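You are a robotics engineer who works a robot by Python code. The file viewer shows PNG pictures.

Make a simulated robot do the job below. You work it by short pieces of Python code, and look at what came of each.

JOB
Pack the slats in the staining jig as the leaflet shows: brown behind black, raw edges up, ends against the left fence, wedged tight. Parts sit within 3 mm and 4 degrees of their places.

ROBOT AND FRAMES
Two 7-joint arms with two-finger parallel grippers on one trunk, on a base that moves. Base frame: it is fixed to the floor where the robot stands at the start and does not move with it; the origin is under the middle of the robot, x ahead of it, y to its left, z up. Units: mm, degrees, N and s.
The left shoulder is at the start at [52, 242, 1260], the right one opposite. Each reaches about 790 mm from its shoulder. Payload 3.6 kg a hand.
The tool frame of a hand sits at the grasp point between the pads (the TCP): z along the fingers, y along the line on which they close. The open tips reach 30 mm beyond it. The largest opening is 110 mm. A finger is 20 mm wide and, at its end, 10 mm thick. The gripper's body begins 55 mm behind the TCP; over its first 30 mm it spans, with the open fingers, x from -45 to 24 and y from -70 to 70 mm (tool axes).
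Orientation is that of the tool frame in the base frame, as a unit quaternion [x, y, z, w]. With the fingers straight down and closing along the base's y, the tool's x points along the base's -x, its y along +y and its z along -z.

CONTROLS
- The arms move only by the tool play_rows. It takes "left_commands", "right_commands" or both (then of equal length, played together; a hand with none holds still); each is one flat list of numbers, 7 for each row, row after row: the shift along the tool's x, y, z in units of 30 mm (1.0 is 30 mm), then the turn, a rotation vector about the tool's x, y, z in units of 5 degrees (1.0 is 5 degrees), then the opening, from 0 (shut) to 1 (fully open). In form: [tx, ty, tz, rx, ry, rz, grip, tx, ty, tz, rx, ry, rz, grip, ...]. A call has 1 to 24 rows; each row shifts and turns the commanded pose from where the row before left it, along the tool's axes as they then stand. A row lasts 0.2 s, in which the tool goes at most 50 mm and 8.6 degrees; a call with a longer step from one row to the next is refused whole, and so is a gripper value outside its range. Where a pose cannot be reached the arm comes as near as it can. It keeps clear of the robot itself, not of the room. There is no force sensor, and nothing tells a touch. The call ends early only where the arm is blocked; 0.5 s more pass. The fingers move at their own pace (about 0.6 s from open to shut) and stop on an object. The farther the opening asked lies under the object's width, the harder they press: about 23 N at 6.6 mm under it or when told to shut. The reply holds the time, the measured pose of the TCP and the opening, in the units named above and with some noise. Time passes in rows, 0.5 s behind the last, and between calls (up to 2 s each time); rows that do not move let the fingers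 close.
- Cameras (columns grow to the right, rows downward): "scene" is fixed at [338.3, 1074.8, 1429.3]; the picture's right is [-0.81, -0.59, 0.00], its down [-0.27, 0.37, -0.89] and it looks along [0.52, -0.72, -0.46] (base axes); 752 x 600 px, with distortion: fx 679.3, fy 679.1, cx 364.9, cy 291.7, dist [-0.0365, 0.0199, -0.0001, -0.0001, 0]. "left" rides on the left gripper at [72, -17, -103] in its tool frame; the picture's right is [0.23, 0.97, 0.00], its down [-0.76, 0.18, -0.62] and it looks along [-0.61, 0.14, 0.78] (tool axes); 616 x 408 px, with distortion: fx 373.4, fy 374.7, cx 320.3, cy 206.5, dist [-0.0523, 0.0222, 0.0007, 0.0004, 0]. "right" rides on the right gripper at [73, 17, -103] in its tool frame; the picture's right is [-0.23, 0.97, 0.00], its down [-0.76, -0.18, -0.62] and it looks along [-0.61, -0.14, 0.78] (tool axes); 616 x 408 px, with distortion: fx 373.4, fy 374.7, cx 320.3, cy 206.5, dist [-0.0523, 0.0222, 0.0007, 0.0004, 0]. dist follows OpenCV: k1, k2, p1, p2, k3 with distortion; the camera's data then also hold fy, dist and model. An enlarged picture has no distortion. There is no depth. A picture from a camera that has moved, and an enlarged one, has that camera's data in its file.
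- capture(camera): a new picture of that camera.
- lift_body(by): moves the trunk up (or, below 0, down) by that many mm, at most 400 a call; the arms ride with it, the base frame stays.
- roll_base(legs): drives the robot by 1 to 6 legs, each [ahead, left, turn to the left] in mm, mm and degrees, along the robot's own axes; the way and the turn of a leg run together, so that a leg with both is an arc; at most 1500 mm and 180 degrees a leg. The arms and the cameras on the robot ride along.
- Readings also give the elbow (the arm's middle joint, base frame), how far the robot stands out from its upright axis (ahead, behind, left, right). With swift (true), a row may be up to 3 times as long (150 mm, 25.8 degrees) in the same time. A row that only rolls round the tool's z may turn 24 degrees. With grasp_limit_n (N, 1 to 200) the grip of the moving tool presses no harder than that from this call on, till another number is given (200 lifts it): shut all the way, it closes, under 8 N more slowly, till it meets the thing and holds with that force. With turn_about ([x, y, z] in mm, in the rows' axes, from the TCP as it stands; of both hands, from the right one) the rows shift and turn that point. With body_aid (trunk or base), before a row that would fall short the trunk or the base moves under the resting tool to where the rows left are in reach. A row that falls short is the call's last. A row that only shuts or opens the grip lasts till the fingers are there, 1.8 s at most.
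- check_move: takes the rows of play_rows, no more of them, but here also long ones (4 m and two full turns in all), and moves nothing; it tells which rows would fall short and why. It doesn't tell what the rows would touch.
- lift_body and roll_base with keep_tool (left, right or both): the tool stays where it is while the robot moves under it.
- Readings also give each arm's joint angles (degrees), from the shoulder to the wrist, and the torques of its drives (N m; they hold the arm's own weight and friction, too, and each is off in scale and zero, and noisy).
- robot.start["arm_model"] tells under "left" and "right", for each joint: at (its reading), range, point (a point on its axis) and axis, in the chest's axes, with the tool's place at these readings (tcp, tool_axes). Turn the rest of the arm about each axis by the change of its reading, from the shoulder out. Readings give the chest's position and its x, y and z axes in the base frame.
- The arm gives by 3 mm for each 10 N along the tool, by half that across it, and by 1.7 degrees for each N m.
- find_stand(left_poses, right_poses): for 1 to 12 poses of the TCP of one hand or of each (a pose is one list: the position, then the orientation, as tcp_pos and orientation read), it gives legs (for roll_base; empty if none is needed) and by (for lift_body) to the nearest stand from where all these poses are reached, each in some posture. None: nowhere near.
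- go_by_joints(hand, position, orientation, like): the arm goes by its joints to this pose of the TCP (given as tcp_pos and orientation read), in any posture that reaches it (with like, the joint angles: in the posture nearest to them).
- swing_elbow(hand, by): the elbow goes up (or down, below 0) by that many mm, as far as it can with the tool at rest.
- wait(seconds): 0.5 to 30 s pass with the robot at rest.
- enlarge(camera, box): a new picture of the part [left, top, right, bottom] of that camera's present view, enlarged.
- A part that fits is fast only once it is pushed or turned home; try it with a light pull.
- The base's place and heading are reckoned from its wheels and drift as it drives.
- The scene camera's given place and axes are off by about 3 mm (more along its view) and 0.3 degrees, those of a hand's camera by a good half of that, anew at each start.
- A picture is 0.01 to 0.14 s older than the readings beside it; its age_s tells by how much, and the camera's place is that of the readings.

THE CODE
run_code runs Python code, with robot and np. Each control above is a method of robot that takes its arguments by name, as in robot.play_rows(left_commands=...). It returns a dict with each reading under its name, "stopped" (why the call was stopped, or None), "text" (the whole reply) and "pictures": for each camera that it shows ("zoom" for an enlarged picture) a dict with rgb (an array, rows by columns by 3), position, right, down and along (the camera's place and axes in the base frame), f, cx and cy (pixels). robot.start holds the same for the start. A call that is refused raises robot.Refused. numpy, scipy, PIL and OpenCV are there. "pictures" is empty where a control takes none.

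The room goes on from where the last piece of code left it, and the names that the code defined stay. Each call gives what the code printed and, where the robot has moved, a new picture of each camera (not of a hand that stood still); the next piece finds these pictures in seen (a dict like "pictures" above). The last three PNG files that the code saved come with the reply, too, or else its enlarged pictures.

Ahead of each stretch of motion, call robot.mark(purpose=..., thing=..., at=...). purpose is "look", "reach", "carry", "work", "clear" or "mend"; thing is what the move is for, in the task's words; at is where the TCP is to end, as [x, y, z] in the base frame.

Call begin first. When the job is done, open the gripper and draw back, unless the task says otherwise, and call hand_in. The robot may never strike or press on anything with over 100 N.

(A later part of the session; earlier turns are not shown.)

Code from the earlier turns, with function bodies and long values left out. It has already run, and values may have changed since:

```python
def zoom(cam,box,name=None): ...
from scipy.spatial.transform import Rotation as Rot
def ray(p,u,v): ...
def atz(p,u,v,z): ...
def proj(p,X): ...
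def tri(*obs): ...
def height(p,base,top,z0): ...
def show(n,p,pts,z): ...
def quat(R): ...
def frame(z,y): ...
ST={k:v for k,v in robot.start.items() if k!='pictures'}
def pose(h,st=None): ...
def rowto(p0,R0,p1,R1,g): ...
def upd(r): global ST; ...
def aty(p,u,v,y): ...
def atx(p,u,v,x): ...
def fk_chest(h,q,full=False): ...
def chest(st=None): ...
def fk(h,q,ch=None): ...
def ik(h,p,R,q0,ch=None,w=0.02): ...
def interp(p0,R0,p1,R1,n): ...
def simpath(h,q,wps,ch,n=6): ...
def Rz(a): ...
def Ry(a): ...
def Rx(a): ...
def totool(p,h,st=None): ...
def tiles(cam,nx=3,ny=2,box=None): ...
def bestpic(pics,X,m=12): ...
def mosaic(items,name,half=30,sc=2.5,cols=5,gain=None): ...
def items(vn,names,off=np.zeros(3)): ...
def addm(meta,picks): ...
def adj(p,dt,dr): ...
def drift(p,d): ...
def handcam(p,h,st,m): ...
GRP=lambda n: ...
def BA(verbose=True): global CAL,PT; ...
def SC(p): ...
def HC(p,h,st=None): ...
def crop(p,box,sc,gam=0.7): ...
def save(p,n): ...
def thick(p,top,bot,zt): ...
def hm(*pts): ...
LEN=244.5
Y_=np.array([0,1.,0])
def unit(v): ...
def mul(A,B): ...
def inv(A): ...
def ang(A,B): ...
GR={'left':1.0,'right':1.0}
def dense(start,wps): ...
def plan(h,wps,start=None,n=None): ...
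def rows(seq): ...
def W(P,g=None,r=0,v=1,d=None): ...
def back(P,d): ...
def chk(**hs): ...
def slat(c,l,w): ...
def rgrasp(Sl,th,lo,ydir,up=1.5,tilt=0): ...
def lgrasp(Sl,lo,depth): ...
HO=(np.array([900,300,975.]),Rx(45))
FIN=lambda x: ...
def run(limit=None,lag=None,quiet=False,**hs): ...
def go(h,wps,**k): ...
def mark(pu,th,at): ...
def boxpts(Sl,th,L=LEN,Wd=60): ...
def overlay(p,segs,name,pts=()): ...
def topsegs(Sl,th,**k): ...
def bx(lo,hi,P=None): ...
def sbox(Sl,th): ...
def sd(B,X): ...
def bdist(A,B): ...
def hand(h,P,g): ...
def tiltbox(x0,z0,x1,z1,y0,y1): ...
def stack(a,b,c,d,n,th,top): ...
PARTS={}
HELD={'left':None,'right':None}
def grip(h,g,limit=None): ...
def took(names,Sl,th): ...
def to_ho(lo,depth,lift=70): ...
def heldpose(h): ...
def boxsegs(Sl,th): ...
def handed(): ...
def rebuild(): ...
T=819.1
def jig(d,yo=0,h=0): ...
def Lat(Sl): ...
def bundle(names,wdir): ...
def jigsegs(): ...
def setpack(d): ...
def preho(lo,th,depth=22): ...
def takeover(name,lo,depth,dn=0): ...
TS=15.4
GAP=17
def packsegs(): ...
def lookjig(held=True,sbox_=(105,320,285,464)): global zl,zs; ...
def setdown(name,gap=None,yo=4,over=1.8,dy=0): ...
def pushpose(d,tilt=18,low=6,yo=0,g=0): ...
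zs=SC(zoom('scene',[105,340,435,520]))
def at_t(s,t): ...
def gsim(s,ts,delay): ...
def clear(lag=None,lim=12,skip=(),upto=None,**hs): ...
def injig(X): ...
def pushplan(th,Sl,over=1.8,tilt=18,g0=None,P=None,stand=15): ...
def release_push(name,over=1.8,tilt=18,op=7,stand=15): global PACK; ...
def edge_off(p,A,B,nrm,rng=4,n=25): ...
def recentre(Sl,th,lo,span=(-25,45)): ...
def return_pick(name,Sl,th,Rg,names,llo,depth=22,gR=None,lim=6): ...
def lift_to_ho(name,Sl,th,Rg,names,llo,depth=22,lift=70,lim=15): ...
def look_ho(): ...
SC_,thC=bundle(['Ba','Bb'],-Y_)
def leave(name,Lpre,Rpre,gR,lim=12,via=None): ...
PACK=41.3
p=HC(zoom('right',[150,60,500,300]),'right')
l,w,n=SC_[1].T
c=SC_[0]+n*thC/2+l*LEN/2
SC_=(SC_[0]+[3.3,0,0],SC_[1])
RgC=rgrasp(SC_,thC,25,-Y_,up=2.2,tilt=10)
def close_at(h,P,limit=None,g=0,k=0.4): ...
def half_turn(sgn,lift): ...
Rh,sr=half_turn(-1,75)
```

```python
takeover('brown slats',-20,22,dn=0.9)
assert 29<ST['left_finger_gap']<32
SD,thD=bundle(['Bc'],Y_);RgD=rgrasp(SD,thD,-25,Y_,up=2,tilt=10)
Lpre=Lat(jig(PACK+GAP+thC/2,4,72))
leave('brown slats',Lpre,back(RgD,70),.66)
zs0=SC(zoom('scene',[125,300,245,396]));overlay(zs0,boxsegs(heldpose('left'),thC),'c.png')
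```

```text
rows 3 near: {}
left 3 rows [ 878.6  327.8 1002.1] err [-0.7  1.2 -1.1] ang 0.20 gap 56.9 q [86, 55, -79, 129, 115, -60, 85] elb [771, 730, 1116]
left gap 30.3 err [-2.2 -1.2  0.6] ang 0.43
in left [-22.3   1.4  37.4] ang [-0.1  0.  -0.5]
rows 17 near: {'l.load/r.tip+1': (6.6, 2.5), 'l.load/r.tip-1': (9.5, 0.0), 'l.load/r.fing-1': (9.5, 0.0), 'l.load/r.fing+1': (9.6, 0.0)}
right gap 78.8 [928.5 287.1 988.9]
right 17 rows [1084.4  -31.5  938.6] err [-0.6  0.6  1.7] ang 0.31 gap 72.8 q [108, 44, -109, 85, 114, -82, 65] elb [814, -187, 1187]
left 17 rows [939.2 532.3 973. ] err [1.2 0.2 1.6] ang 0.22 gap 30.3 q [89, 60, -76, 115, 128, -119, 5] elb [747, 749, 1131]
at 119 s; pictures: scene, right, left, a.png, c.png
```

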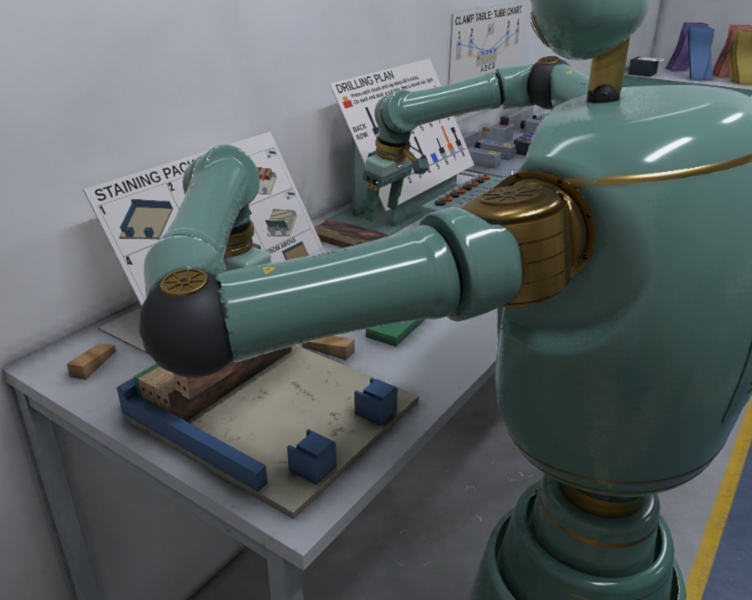

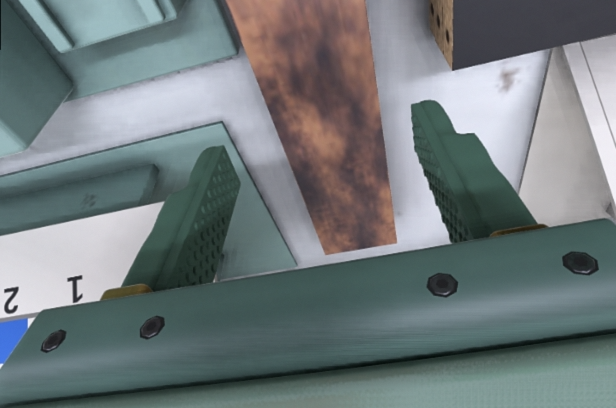

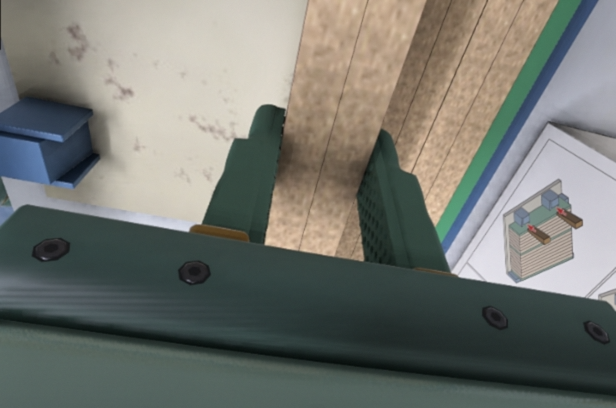

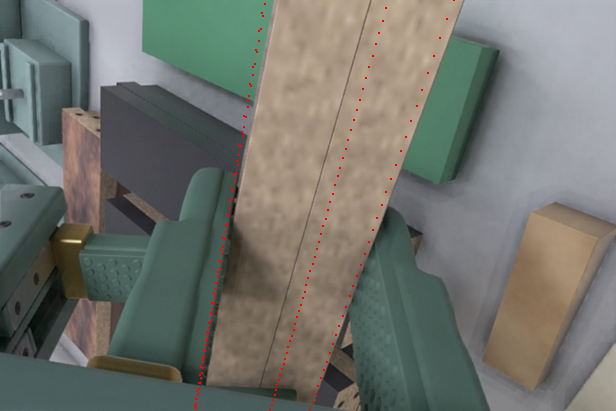

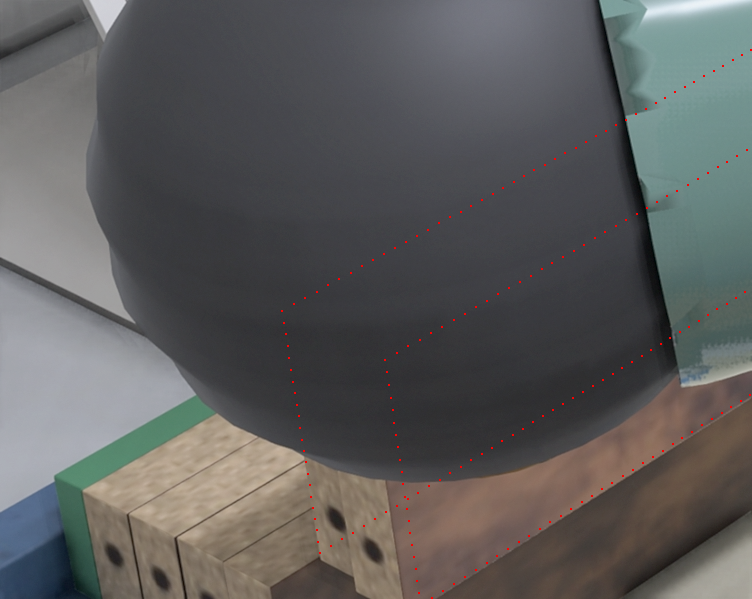

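```python
RB=np.array([[-1,0,0],[0,0,-1],[0,-1,0.]])
def squareup():
    rel=HELD['left'][0];a=np.degrees(Rot.from_matrix(rel[1]@RB.T).as_rotvec())[1];HELD['left']=((rel[0],Ry(a)@RB),)+HELD['left'][1:]
_handed=handed
def handed(): _handed();squareup()
squareup()
def onface(p,u,v,Sl,nn):
    o,d=ray(p,u,v);n=Sl[1][:,2];s=((Sl[0]+n*nn-o)@n)/(d@n);return Sl[1].T@(o+s*d-Sl[0])
Sl=heldpose('left')
for nn,uv in[(15.4,(388,482)),(15.4,(403,598)),(0,(341,476)),(0,(356,592)),(-15.4,(308,460)),(-15.4,(322,558)),(15.4,(500,559))]: print(nn,onface(zs0,*uv,Sl,nn))
```

```text
15.4 [-124.9    1.7   15.4]
15.4 [-125.4  -26.7   15.4]
0 [-124.8   -3.2    0. ]
0 [-125.5  -31.9    0. ]
-15.4 [-121.1   -7.5  -15.4]
-15.4 [-121.5  -32.1  -15.4]
15.4 [-100.   -31.8   15.4]
at 119 s; pictures: none, as the robot has not moved
```

```python
def shiftheld(dl=0,dw=0):
    rel=HELD['left'][0];rel[0][:]=rel[0]+rel[1][:,0]*dl+rel[1][:,1]*dw
shiftheld(-3,-0.5)
def setdown(name,gap=None,yo=4,over=1.8,limit=6):
    th=HELD['left'][1];d=PACK+(gap or GAP)+th/2;Lp=Lat(jig(d,yo,0.0));mark('carry',name,Lp[0])
    go('left',[W(Lp,d=[0,0,14]),W(Lp,v=.25)])
    P=pose('left');tgt=(np.r_[P[0][0],Lp[0][1]+yo+over,P[0][2]-0.4],Lp[1]);mark('work',name,tgt[0])
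    go('left',[W(tgt,v=.06)],limit=limit)
    print('held centre',heldpose('left')[0],'model',jig(d)[0])
setdown('brown slats',over=6.5,limit=4)
lookjig(sbox_=(120,360,240,456))
```

```text
left 4 rows [936.3 528.9 899.1] err [-1.4 -0.2 -0.8] ang 0.37 gap 30.3 q [78, 59, -76, 115, 113, -109, -1] elb [744, 746, 1094]
left 4 rows [936.8 538.5 898.8] err [ 0.5 -1.1  0.1] ang 0.36 gap 30.6 q [77, 61, -75, 114, 113, -109, -3] elb [736, 749, 1096]
held centre [937. 519. 861.] model [937.9 513.8 862. ]
at 123 s; pictures: scene, left, a.png, b.png
```

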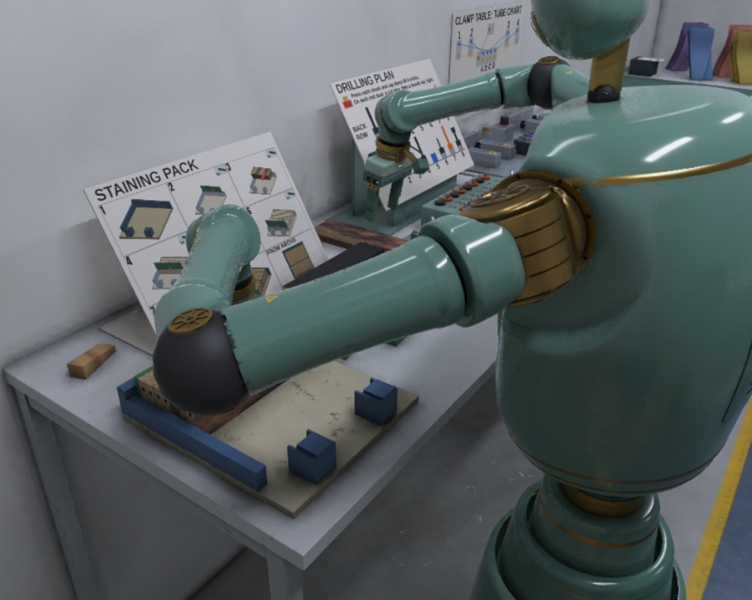

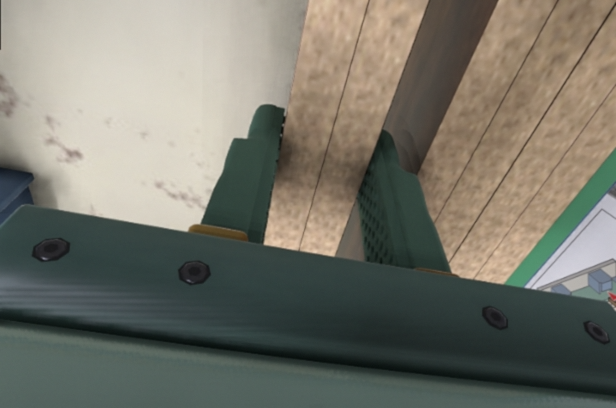

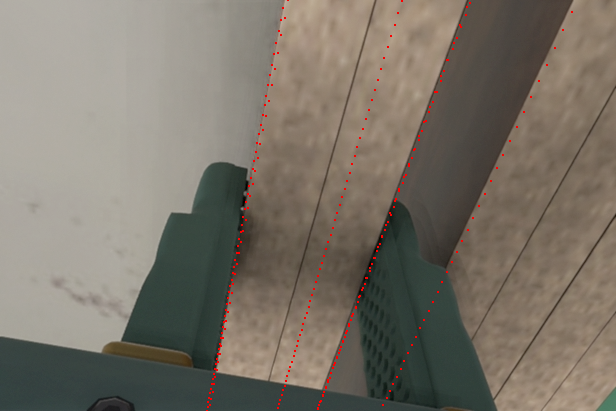

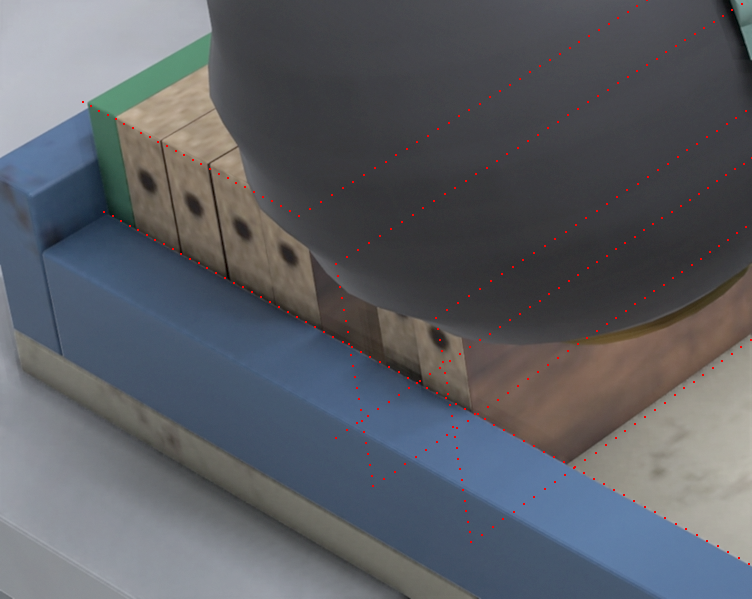

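```python
Sl=jig(-injig(heldpose('left')[0])[0])
for nn,uv in[(15.4,(471,409)),(15.4,(463,342)),(0,(422,381)),(-15.4,(383,358)),(15.4,(567,462)),(15.4,(750,336))]: print(nn,onface(zs,*uv,Sl,nn))
S2=jig(PACK-7.7)
for nn,uv in[(7.7,(321,326))]: print(nn,onface(zs,*uv,S2,nn))
save(SC(zoom('scene',[165,390,325,430])),'a.png')
overlay(HC(zoom('right',[150,60,500,300]),'right'),topsegs(SD,thD),'c.png')
```

```text
15.4 [-122.3    0.9   15.4]
15.4 [-121.8   18.2   15.4]
0 [-122.    1.    0.]
-15.4 [-119.8   -1.4  -15.4]
15.4 [-99.4 -28.7  15.4]
15.4 [-43.8 -30.   15.4]
7.7 [-121.3    0.     7.7]
at 125 s; pictures: a.png, c.png
```

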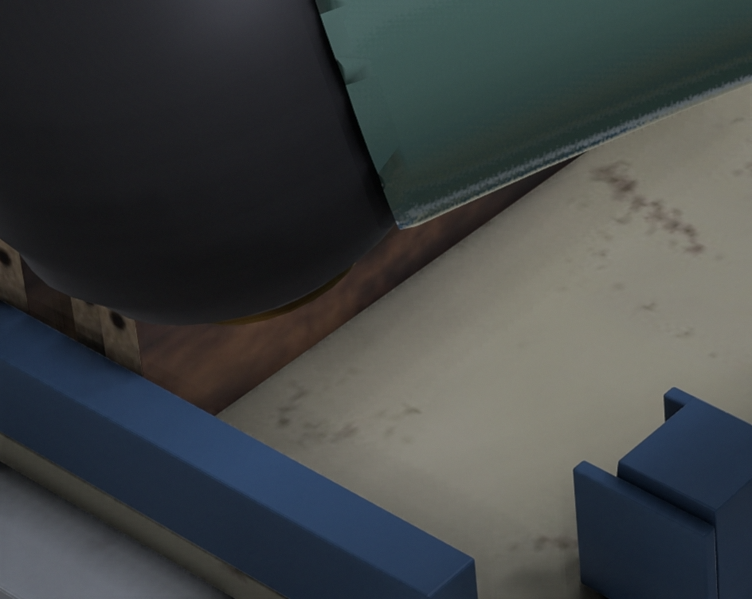

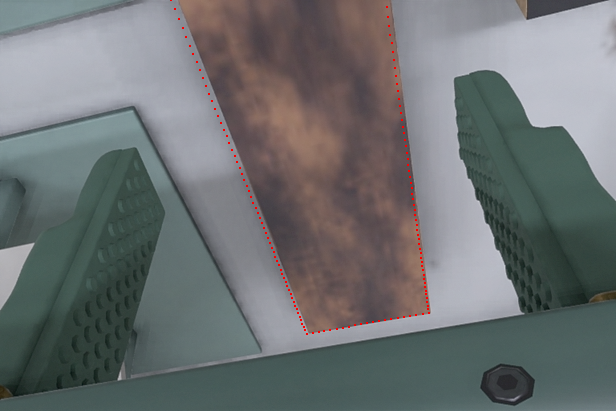

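```python
P=pose('left');mark('work','brown slats',P[0]+[0,7,0])
go('left',[W(P,d=[0,7,0],v=.04)],limit=4)
zs=SC(zoom('scene',[120,360,240,456]));save(zs,'b.png')
```

```text
left 4 rows [937.2 545.9 899.1] err [0.4 0.4 0.3] ang 0.08 gap 30.6 q [77, 62, -75, 114, 113, -108, -4] elb [731, 752, 1099]
at 127 s; pictures: scene, left, b.png
```

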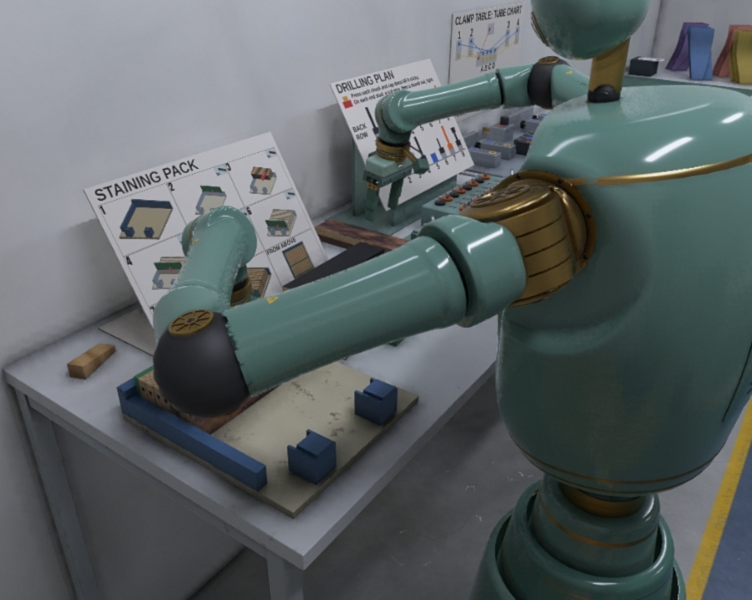

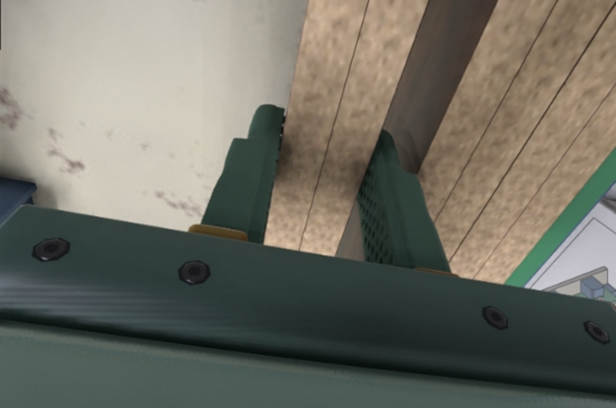

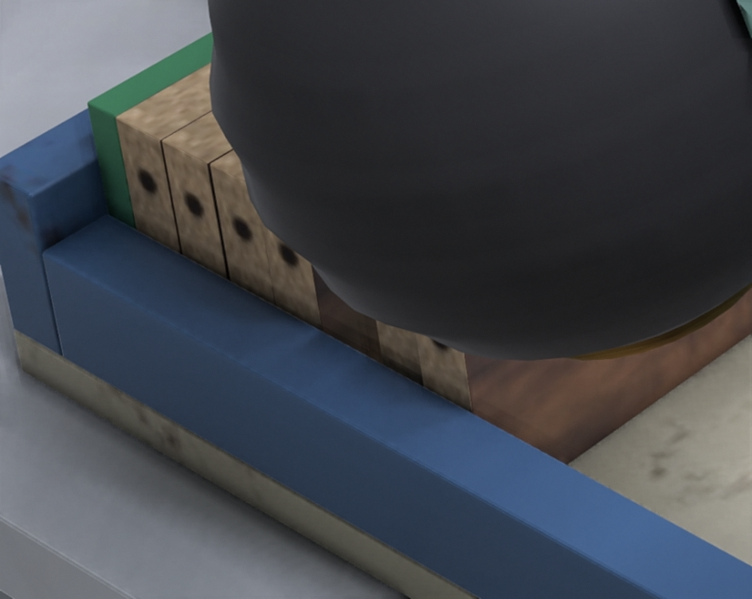

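```python
release_push('brown slats')
lookjig(held=False,sbox_=(110,345,270,473))
SD=recentre(SD,thD,-25,span=(-20,60));RgD=rgrasp(SD,thD,-25,Y_,up=2,tilt=10)
sr=plan('right',[W(back(RgD,thD+12),v=.7),W(RgD,v=.3)]);clear(right=sr,lim=15)
```

```text
left gap 37.7 [936.6 547.6 899.4]
rows 14 near: {'l.tip+1/new': (2.9, 0.0), 'l.tip-1/new': (4.1, 0.0), 'l.tip+1/pack': (4.5, 0.0), 'l.fing+1/pack': (5.4, 0.0)}
left 14 rows [921.9 511.4 869.8] err [-0.7 -2.3  0.2] ang 0.22 gap 0.0 q [67, 63, -76, 129, 82, -95, 5] elb [714, 756, 1076]
tip d 102.25154334068851 pack 103.3
edge offsets [[1.5, 1.2], [1.6, 1.6]] shift 1.5 width 59.8
rows 5 near: {'r.tip-1/Bc': (4.8, 5.0), 'r.tip-1/Bd': (5.5, 7.0), 'r.tip+1/Bc': (7.8, 5.0), 'r.tip+1/Bd': (8.2, 7.0), 'r.body/drill': (10.8, 7.0), 'r.fing+1/K1a': (12.4, 7.0)}
at 131 s; pictures: scene, left, a.png, b.png, c.png
```

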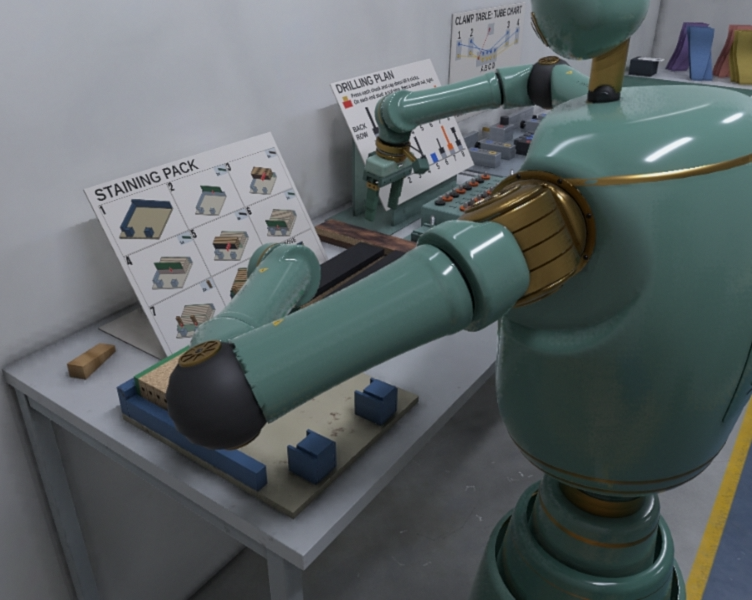

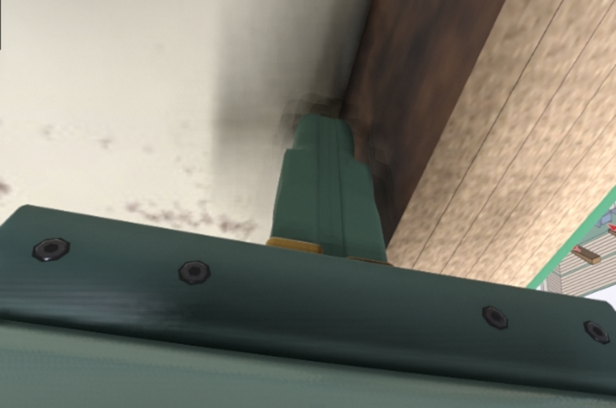

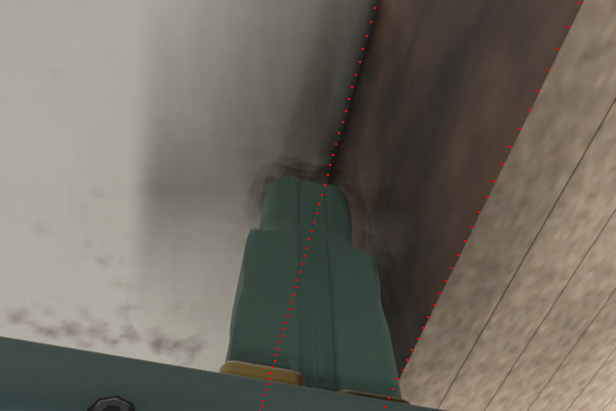

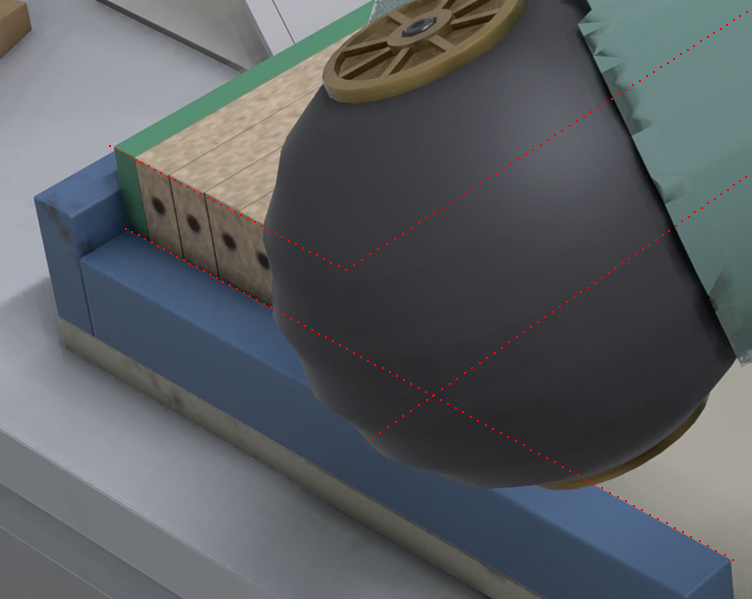

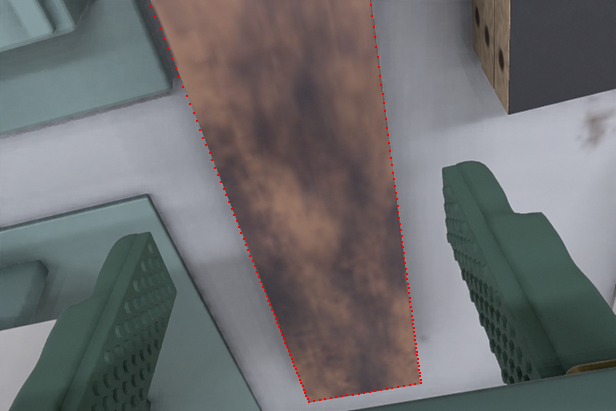

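```python
PACK=102.5;setpack(PACK)
for k in('Bc','Bd'): PARTS[k]=((PARTS[k][0][0]+[0,1.5,0],PARTS[k][0][1]),TS)
RgD=rgrasp(SD,thD,-26,Y_,up=1.8,tilt=12)
return_pick('brown slat',SD,thD,RgD,['Bc'],20)
close_at('right',RgD);assert 58<ST['right_finger_gap']<62
took(['Bc'],SD,thD);P=pose('right');Rh=mul(HO,inv(HELD['right'][0]))
sr=plan('right',[W(P,d=[0,0,12],v=.4),W(P,d=[-10,0,85],r=35),W(Rh)]);assert clear(right=sr,lim=20,skip=('Bd','plate','table','block'))>5
mark('carry','brown slat',Rh[0]);run(right=sr);o=look_ho()
```

```text
rows 17 near: {'l.tip+1/pack': (-0.5, 0.0), 'l.fing+1/pack': (3.4, 0.0)}
left 17 rows [ 920.1  366.6 1039.6] err [ 0.1  0.8 -1.2] ang 0.37 gap 41.0 q [86, 56, -71, 120, 130, -72, 78] elb [763, 737, 1122]
right 17 rows [1095.9  -30.6  866.6] err [ 0.8 -0.  -1.3] ang 0.18 gap 72.8 q [99, 41, -109, 80, 105, -72, 61] elb [822, -179, 1145]
right gap 59.7 err [ 1.  -0.5 -0.9] ang 0.11
rows 12 near: {'r.load/leaflet': (0.8, 5.5), 'r.body/drill': (13.5, 0.0), 'r.fing+1/K1a': (19.3, 0.0)}
Traceback (most recent call last):
  File "code65", line 7, in <module>
    sr=plan('right',[W(P,d=[0,0,12],v=.4),W(P,d=[-10,0,85],r=35),W(Rh)]);assert clear(right=sr,lim=20,skip=('Bd','plate','table','block'))>5
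                                                                                ^^^^^^^^^^^^^^^^^^^^^^^^^^^^^^^^^^^^^^^^^^^^^^^^^^^^^^^^^^^^
AssertionError
at 136 s; pictures: scene, right, left, c.png
```

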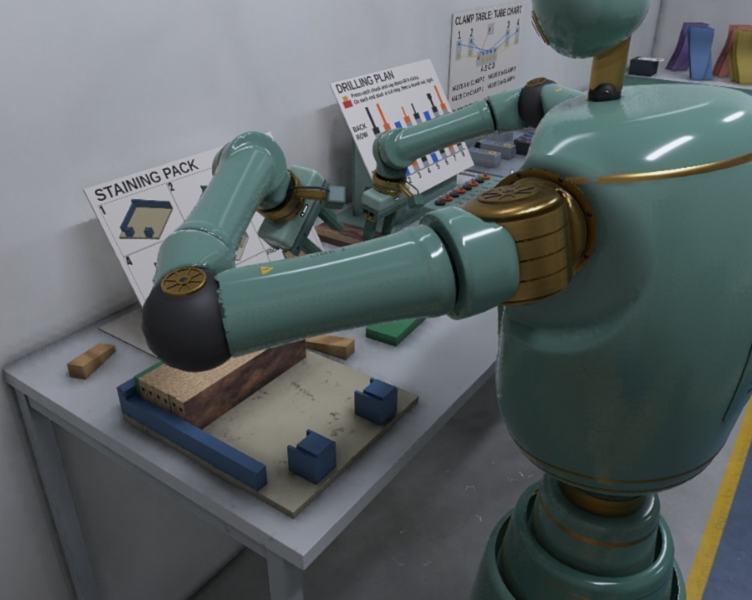

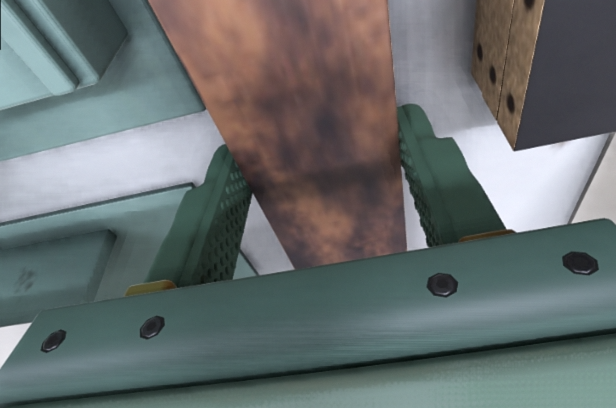

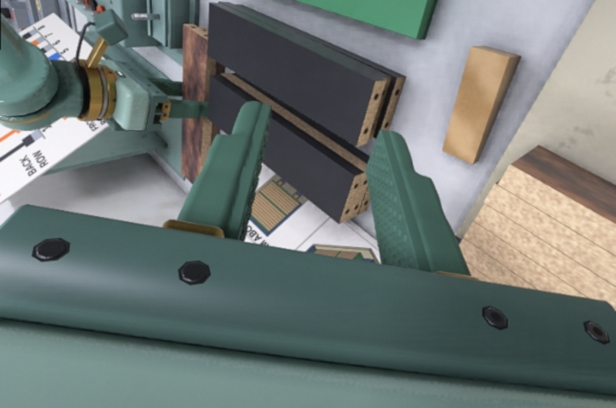

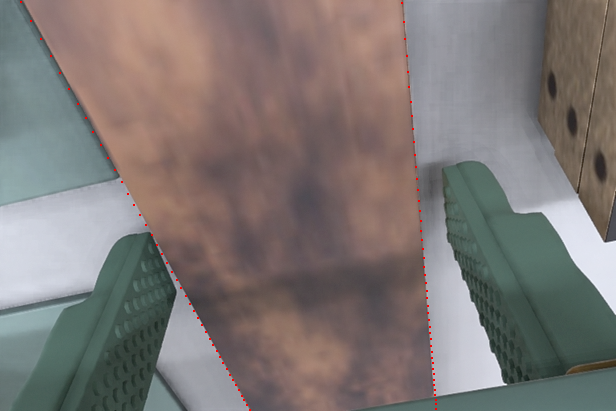

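```python
sr=plan('right',[W(P,d=[0,0,12],v=.4),W(P,d=[-10,0,75],r=30),W(P,d=[-95,35,110],r=45),W(Rh)]);assert clear(right=sr,lim=30,skip=('Bd','plate','table','block'))>5
mark('carry','brown slat',Rh[0]);run(right=sr);o=look_ho()
```

```text
rows 12 near: {'r.body/drill': (13.5, 0.0), 'r.fing+1/K1a': (19.3, 0.0), 'r.fing+1/K1b': (23.1, 0.0), 'r.tip+1/K1a': (24.0, 2.5), 'r.tip+1/K1b': (24.3, 0.0), 'r.tip+1/K1c': (24.4, 0.0), 'r.load/K2a': (24.6, 2.5), 'r.load/K2b': (24.9, 0.0), 'r.load/K2c': (24.9, 0.0)}
right 12 rows [869.3 282.  993.5] err [ 0.6 -0.5  1.1] ang 0.39 gap 59.7 q [99, 33, -97, 132, 72, -52, 130] elb [849, -135, 1153]
raw face edge offsets [[2.7, 2.8], [2.9, 2.9]]
at 139 s; pictures: scene, right, a.png
```

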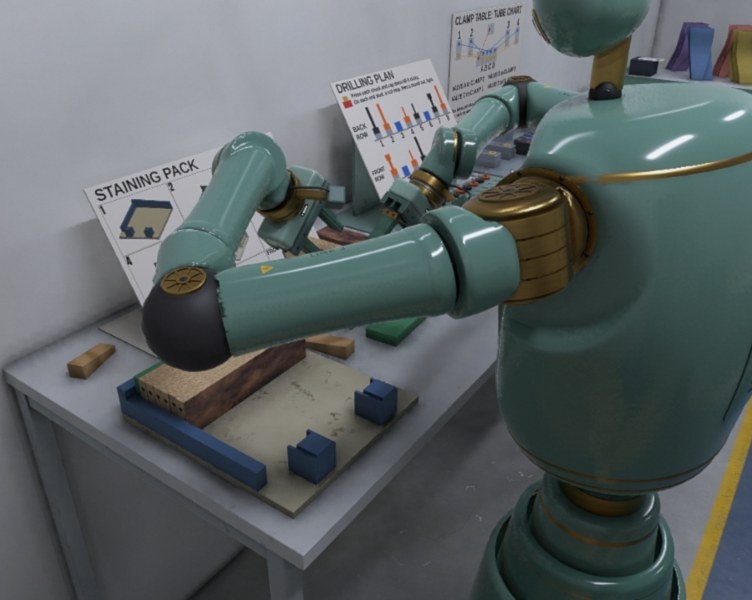

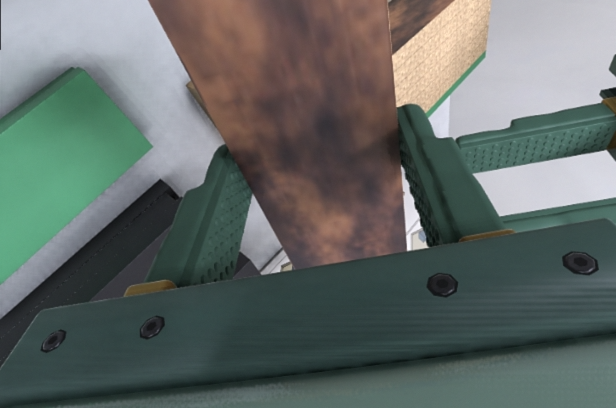

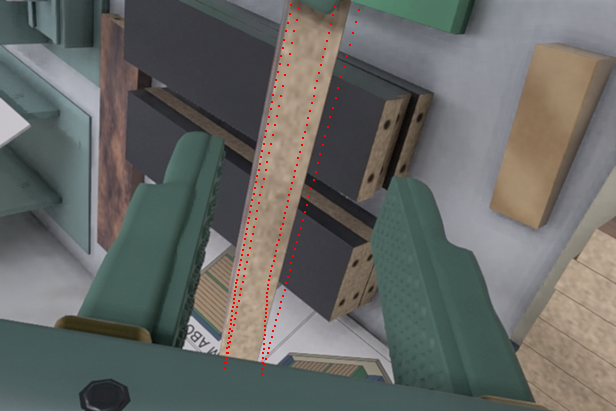

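```python
takeover('brown slat',20,22,dn=2.0)
assert 14<ST['left_finger_gap']<16.5
PARTS['Bd']=((PARTS['Bd'][0][0]+[3.8,0.5,0],PARTS['Bd'][0][1]),TS)
SE,thE=bundle(['Bd'],-Y_);RgE=rgrasp(SE,thE,30,Y_,up=2.5,tilt=14)
Lpre=Lat(jig(PACK+GAP+TS/2,4,72))
leave('brown slat',Lpre,back(RgE,75),.66,via=[W((np.array([990,110,990.]),Rx(15)@RgE[1]),r=60)])
zs0=SC(zoom('scene',[135,330,255,426]));overlay(zs0,boxsegs(heldpose('left'),TS),'c.png')
```

```text
rows 3 near: {}
left 3 rows [ 922.   324.8 1003. ] err [ 1.7 -0.4 -1.2] ang 0.25 gap 41.0 q [83, 50, -74, 120, 119, -66, 81] elb [784, 712, 1102]
left gap 15.0 err [1.1 0.9 1.2] ang 0.30
in left [21.2 -0.2 39.4] ang [-0.1  0.1  0.1]
rows 17 near: {'l.load/r.tip+1': (8.0, 2.0), 'l.load/r.tip-1': (9.6, 0.0)}
right gap 79.4 [869.1 282.4 993.8]
right 17 rows [1074.4  -32.9  925.6] err [-1.4 -2.7 -0.4] ang 0.38 gap 72.0 q [107, 47, -110, 91, 107, -77, 68] elb [803, -200, 1179]
left 17 rows [914.8 488.  974.4] err [-0.8 -0.5  1. ] ang 0.13 gap 15.0 q [88, 56, -75, 122, 129, -121, 17] elb [768, 733, 1128]
at 145 s; pictures: scene, right, left, a.png, c.png
```

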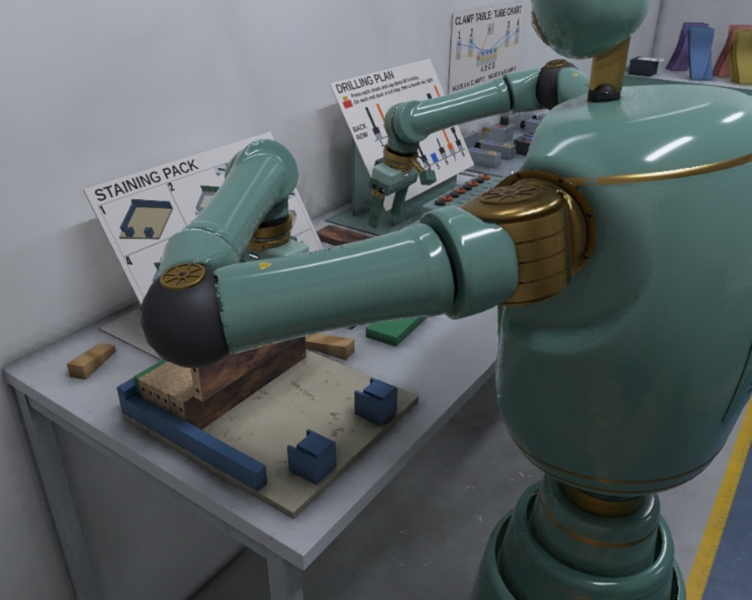

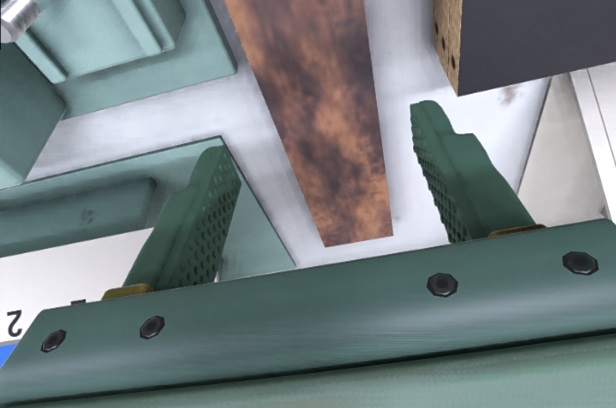

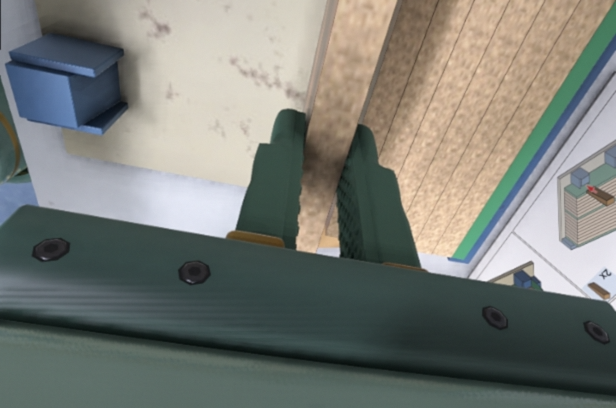

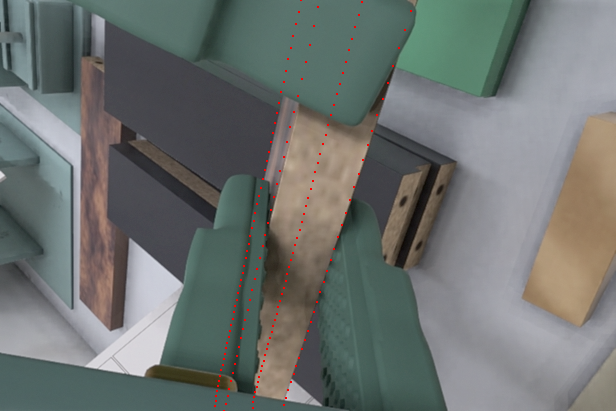

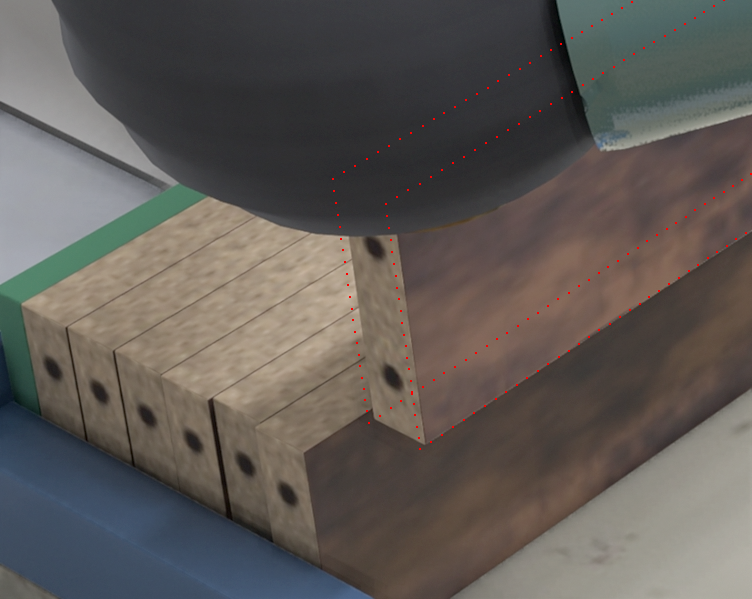

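```python
print(onface(zs0,426,443,heldpose('left'),TS/2))
save(HC(zoom('left',[330,215,480,285]),'left'),'d.png')
shiftheld(1.7,0)
setdown('brown slat')
release_push('brown slat')
lookjig(held=False,sbox_=(110,345,270,473))
```

```text
[-120.6  -29.5    7.7]
left 4 rows [916.1 491.2 901.1] err [ 0.5  1.  -0.3] ang 0.34 gap 15.0 q [76, 56, -75, 120, 113, -113, 10] elb [755, 733, 1086]
left 2 rows [915.5 492.8 902. ] err [-0.6 -3.2  1.3] ang 0.25 gap 15.2 q [76, 56, -75, 120, 113, -113, 10] elb [753, 738, 1087]
held centre [915.3 512.4 862.7] model [915.5 513.7 862. ]
left gap 22.1 [915.2 495.2 900.4]
rows 14 near: {'l.tip+1/new': (3.1, 3.5), 'l.tip+1/pack': (3.8, 0.0), 'l.tip-1/new': (3.8, 0.0)}
left 14 rows [906.7 511.9 868.4] err [-1.3 -1.7 -1.2] ang 0.28 gap 0.1 q [64, 65, -74, 132, 81, -96, 6] elb [701, 762, 1073]
tip d 117.48266115585284 pack 117.9
at 151 s; pictures: scene, left, d.png, a.png, b.png
```

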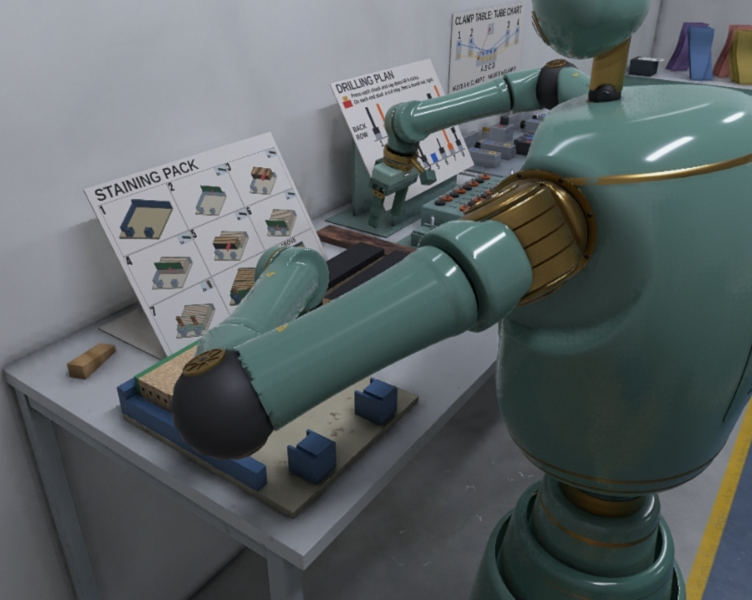

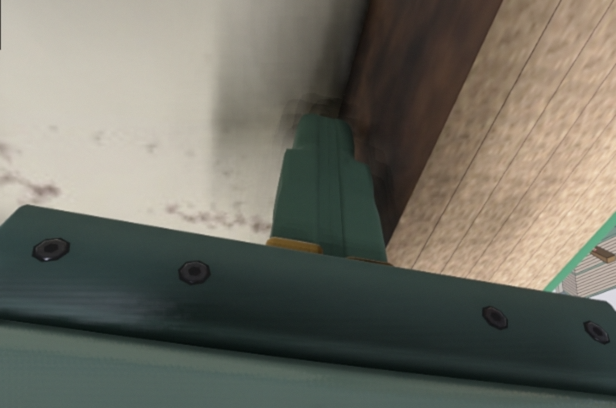

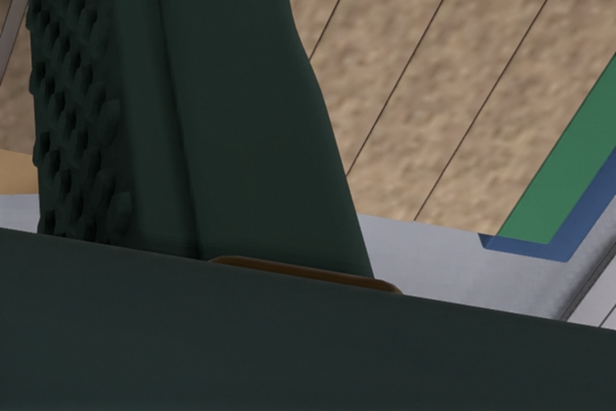

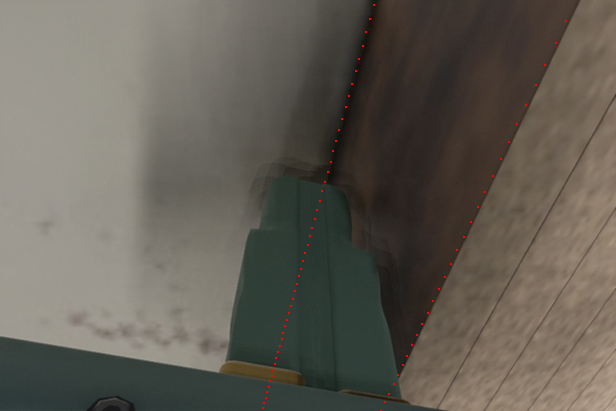

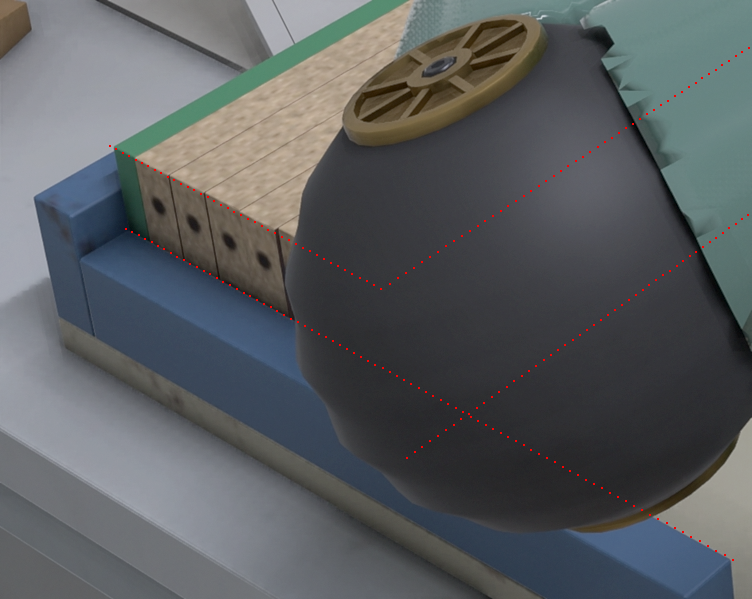

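```python
PACK=117.4;setpack(PACK)
SE=recentre(SE,thE,30,span=(-20,60))
p=HC(zoom('right',[150,60,500,300]),'right');overlay(p,topsegs(SE,thE),'c.png')
l,w,n=SE[1].T;c=SE[0]+n*thE/2-l*LEN/2;e=edge_off(p,c-w*20,c+w*20,l,rng=7);print('far end offset',e)
SE=(SE[0]+l*e,SE[1]);PARTS['Bd']=(SE,TS)
print('plate corner',atz(HC(seen['right'] if 'right' in seen else robot.capture(camera='right')['pictures']['right'],'right'),236,72,T+13))
RgE=rgrasp(SE,thE,30,Y_,up=2.5,tilt=14);print(RgE[0])
sr=plan('right',[W(back(RgE,thE+12),v=.7),W(RgE,v=.3)]);clear(right=sr,lim=15)
```

```text
edge offsets [[0.6, 0.8], [0.4, 0.6]] shift 0.6 width 60.2
far end offset -1.9000000000000181
plate corner [1077.4  -69.8  832.1]
[1095.8  -30.7  853.2]
rows 5 near: {'r.tip+1/table': (2.8, 7.0), 'r.tip-1/table': (2.8, 7.0), 'r.tip+1/Bd': (6.3, 5.5), 'r.tip-1/Bd': (6.3, 5.5), 'r.body/drill': (9.9, 7.0), 'r.fing+1/K1a': (12.5, 5.0), 'r.tip-1/plate': (12.5, 5.0), 'r.fing+1/K1b': (12.5, 6.5)}
at 151 s; pictures: c.png
```

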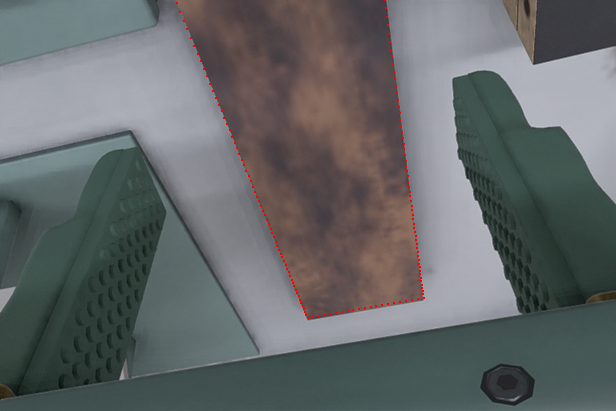

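```python
return_pick('brown slat',SE,thE,RgE,['Bd'],-18)
close_at('right',RgE);assert 58<ST['right_finger_gap']<62
took(['Bd'],SE,thE)
Rh,sr=half_turn(1,90);assert clear(right=sr,lim=25,skip=('plate','table','block'))>5
mark('carry','brown slat',Rh[0]);run(right=sr);o=look_ho()
```

```text
rows 17 near: {'l.tip+1/pack': (-0.2, 0.0), 'l.fing+1/pack': (3.6, 0.0), 'l.tip-1/jig': (5.9, 0.0)}
left 17 rows [ 884.4  368.3 1040.5] err [ 2.4  2.5 -0.3] ang 0.33 gap 40.9 q [83, 60, -67, 128, 127, -71, 83] elb [745, 748, 1118]
right 17 rows [1093.6  -30.8  865. ] err [-2.2 -0.1 11.8] ang 1.72 gap 71.1 q [99, 43, -110, 82, 102, -68, 61] elb [817, -184, 1145]
STOPPED stopped in row 2 (right hand): the arm was blocked; the commanded pose is now the measured one
right gap 29.6 err [ 5.9 -1.1 13.3] ang 1.54
Traceback (most recent call last):
  File "code70", line 2, in <module>
    close_at('right',RgE);assert 58<ST['right_finger_gap']<62
                                 ^^^^^^^^^^^^^^^^^^^^^^^^^^^^
AssertionError
at 157 s; pictures: scene, right, left, c.png
```

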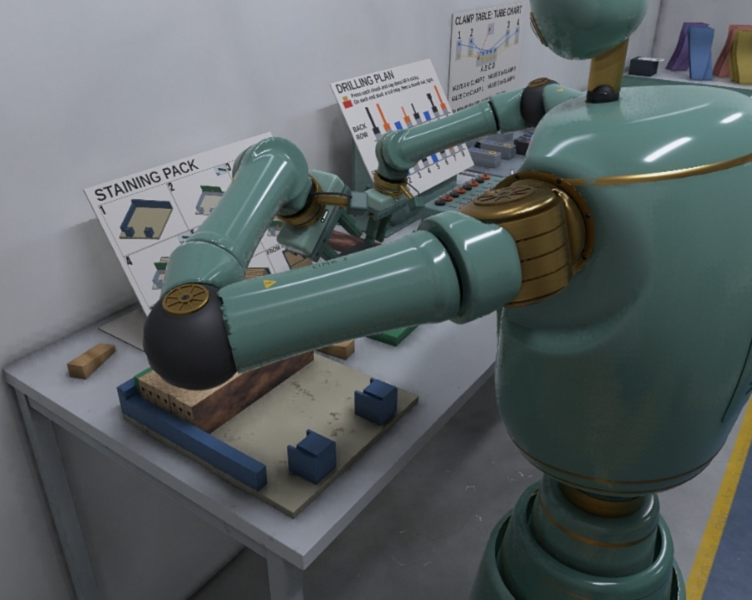

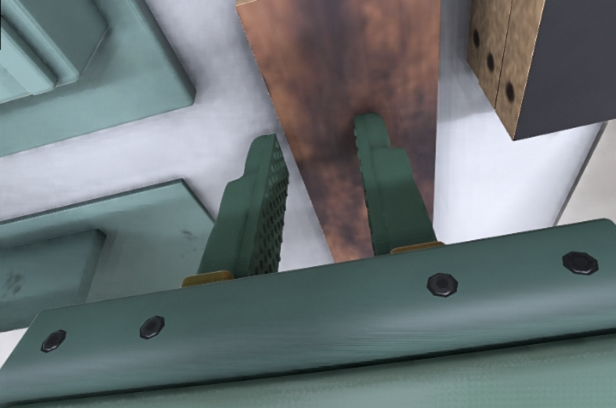

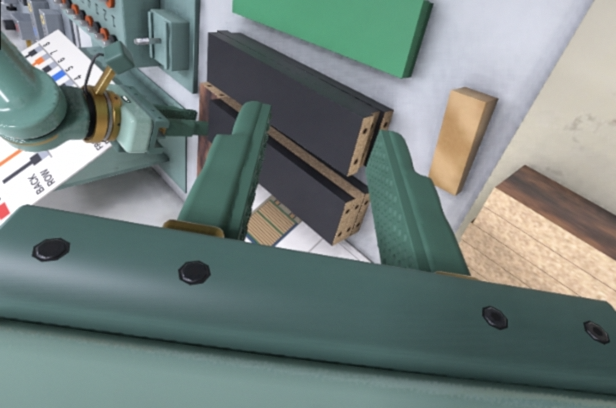

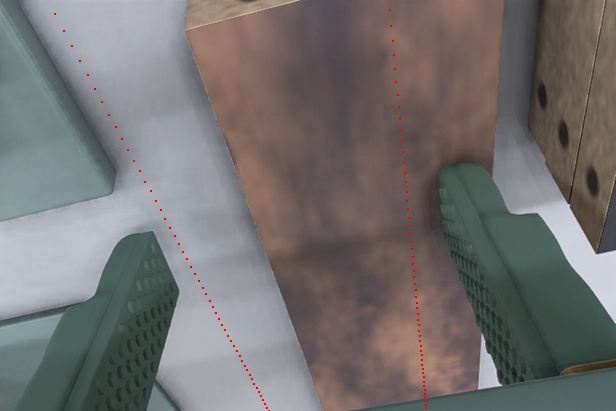

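```python
p=HC(robot.capture(camera='right')['pictures']['right'],'right');zt_=T+TS
print(pose('right')[0],ST['right_finger_gap'],ST['right_joint torques'])
print([atz(p,u,v,zt_) for u,v in[(237,5),(333,261),(441,0),(435,235)]])
zl=HC(zoom('left',[150,20,290,200]),'left');save(zl,'a.png')
save(HC(zoom('right',[180,0,520,230]),'right'),'c.png')
save(SC(zoom('scene',[290,190,410,286])),'b.png')
```

```text
[1101.7  -31.8  866.5] 29.6 [13.79, -1.11, 4.91, 0.02, 0.02, 0.04, -0.02]
[array([1048.5,  -40.2,  834.5]), array([1204.5,  -41.7,  834.5]), array([1062.1,   18.8,  834.5]), array([1196.7,   20.3,  834.5])]
at 157 s; pictures: a.png, c.png, b.png
```

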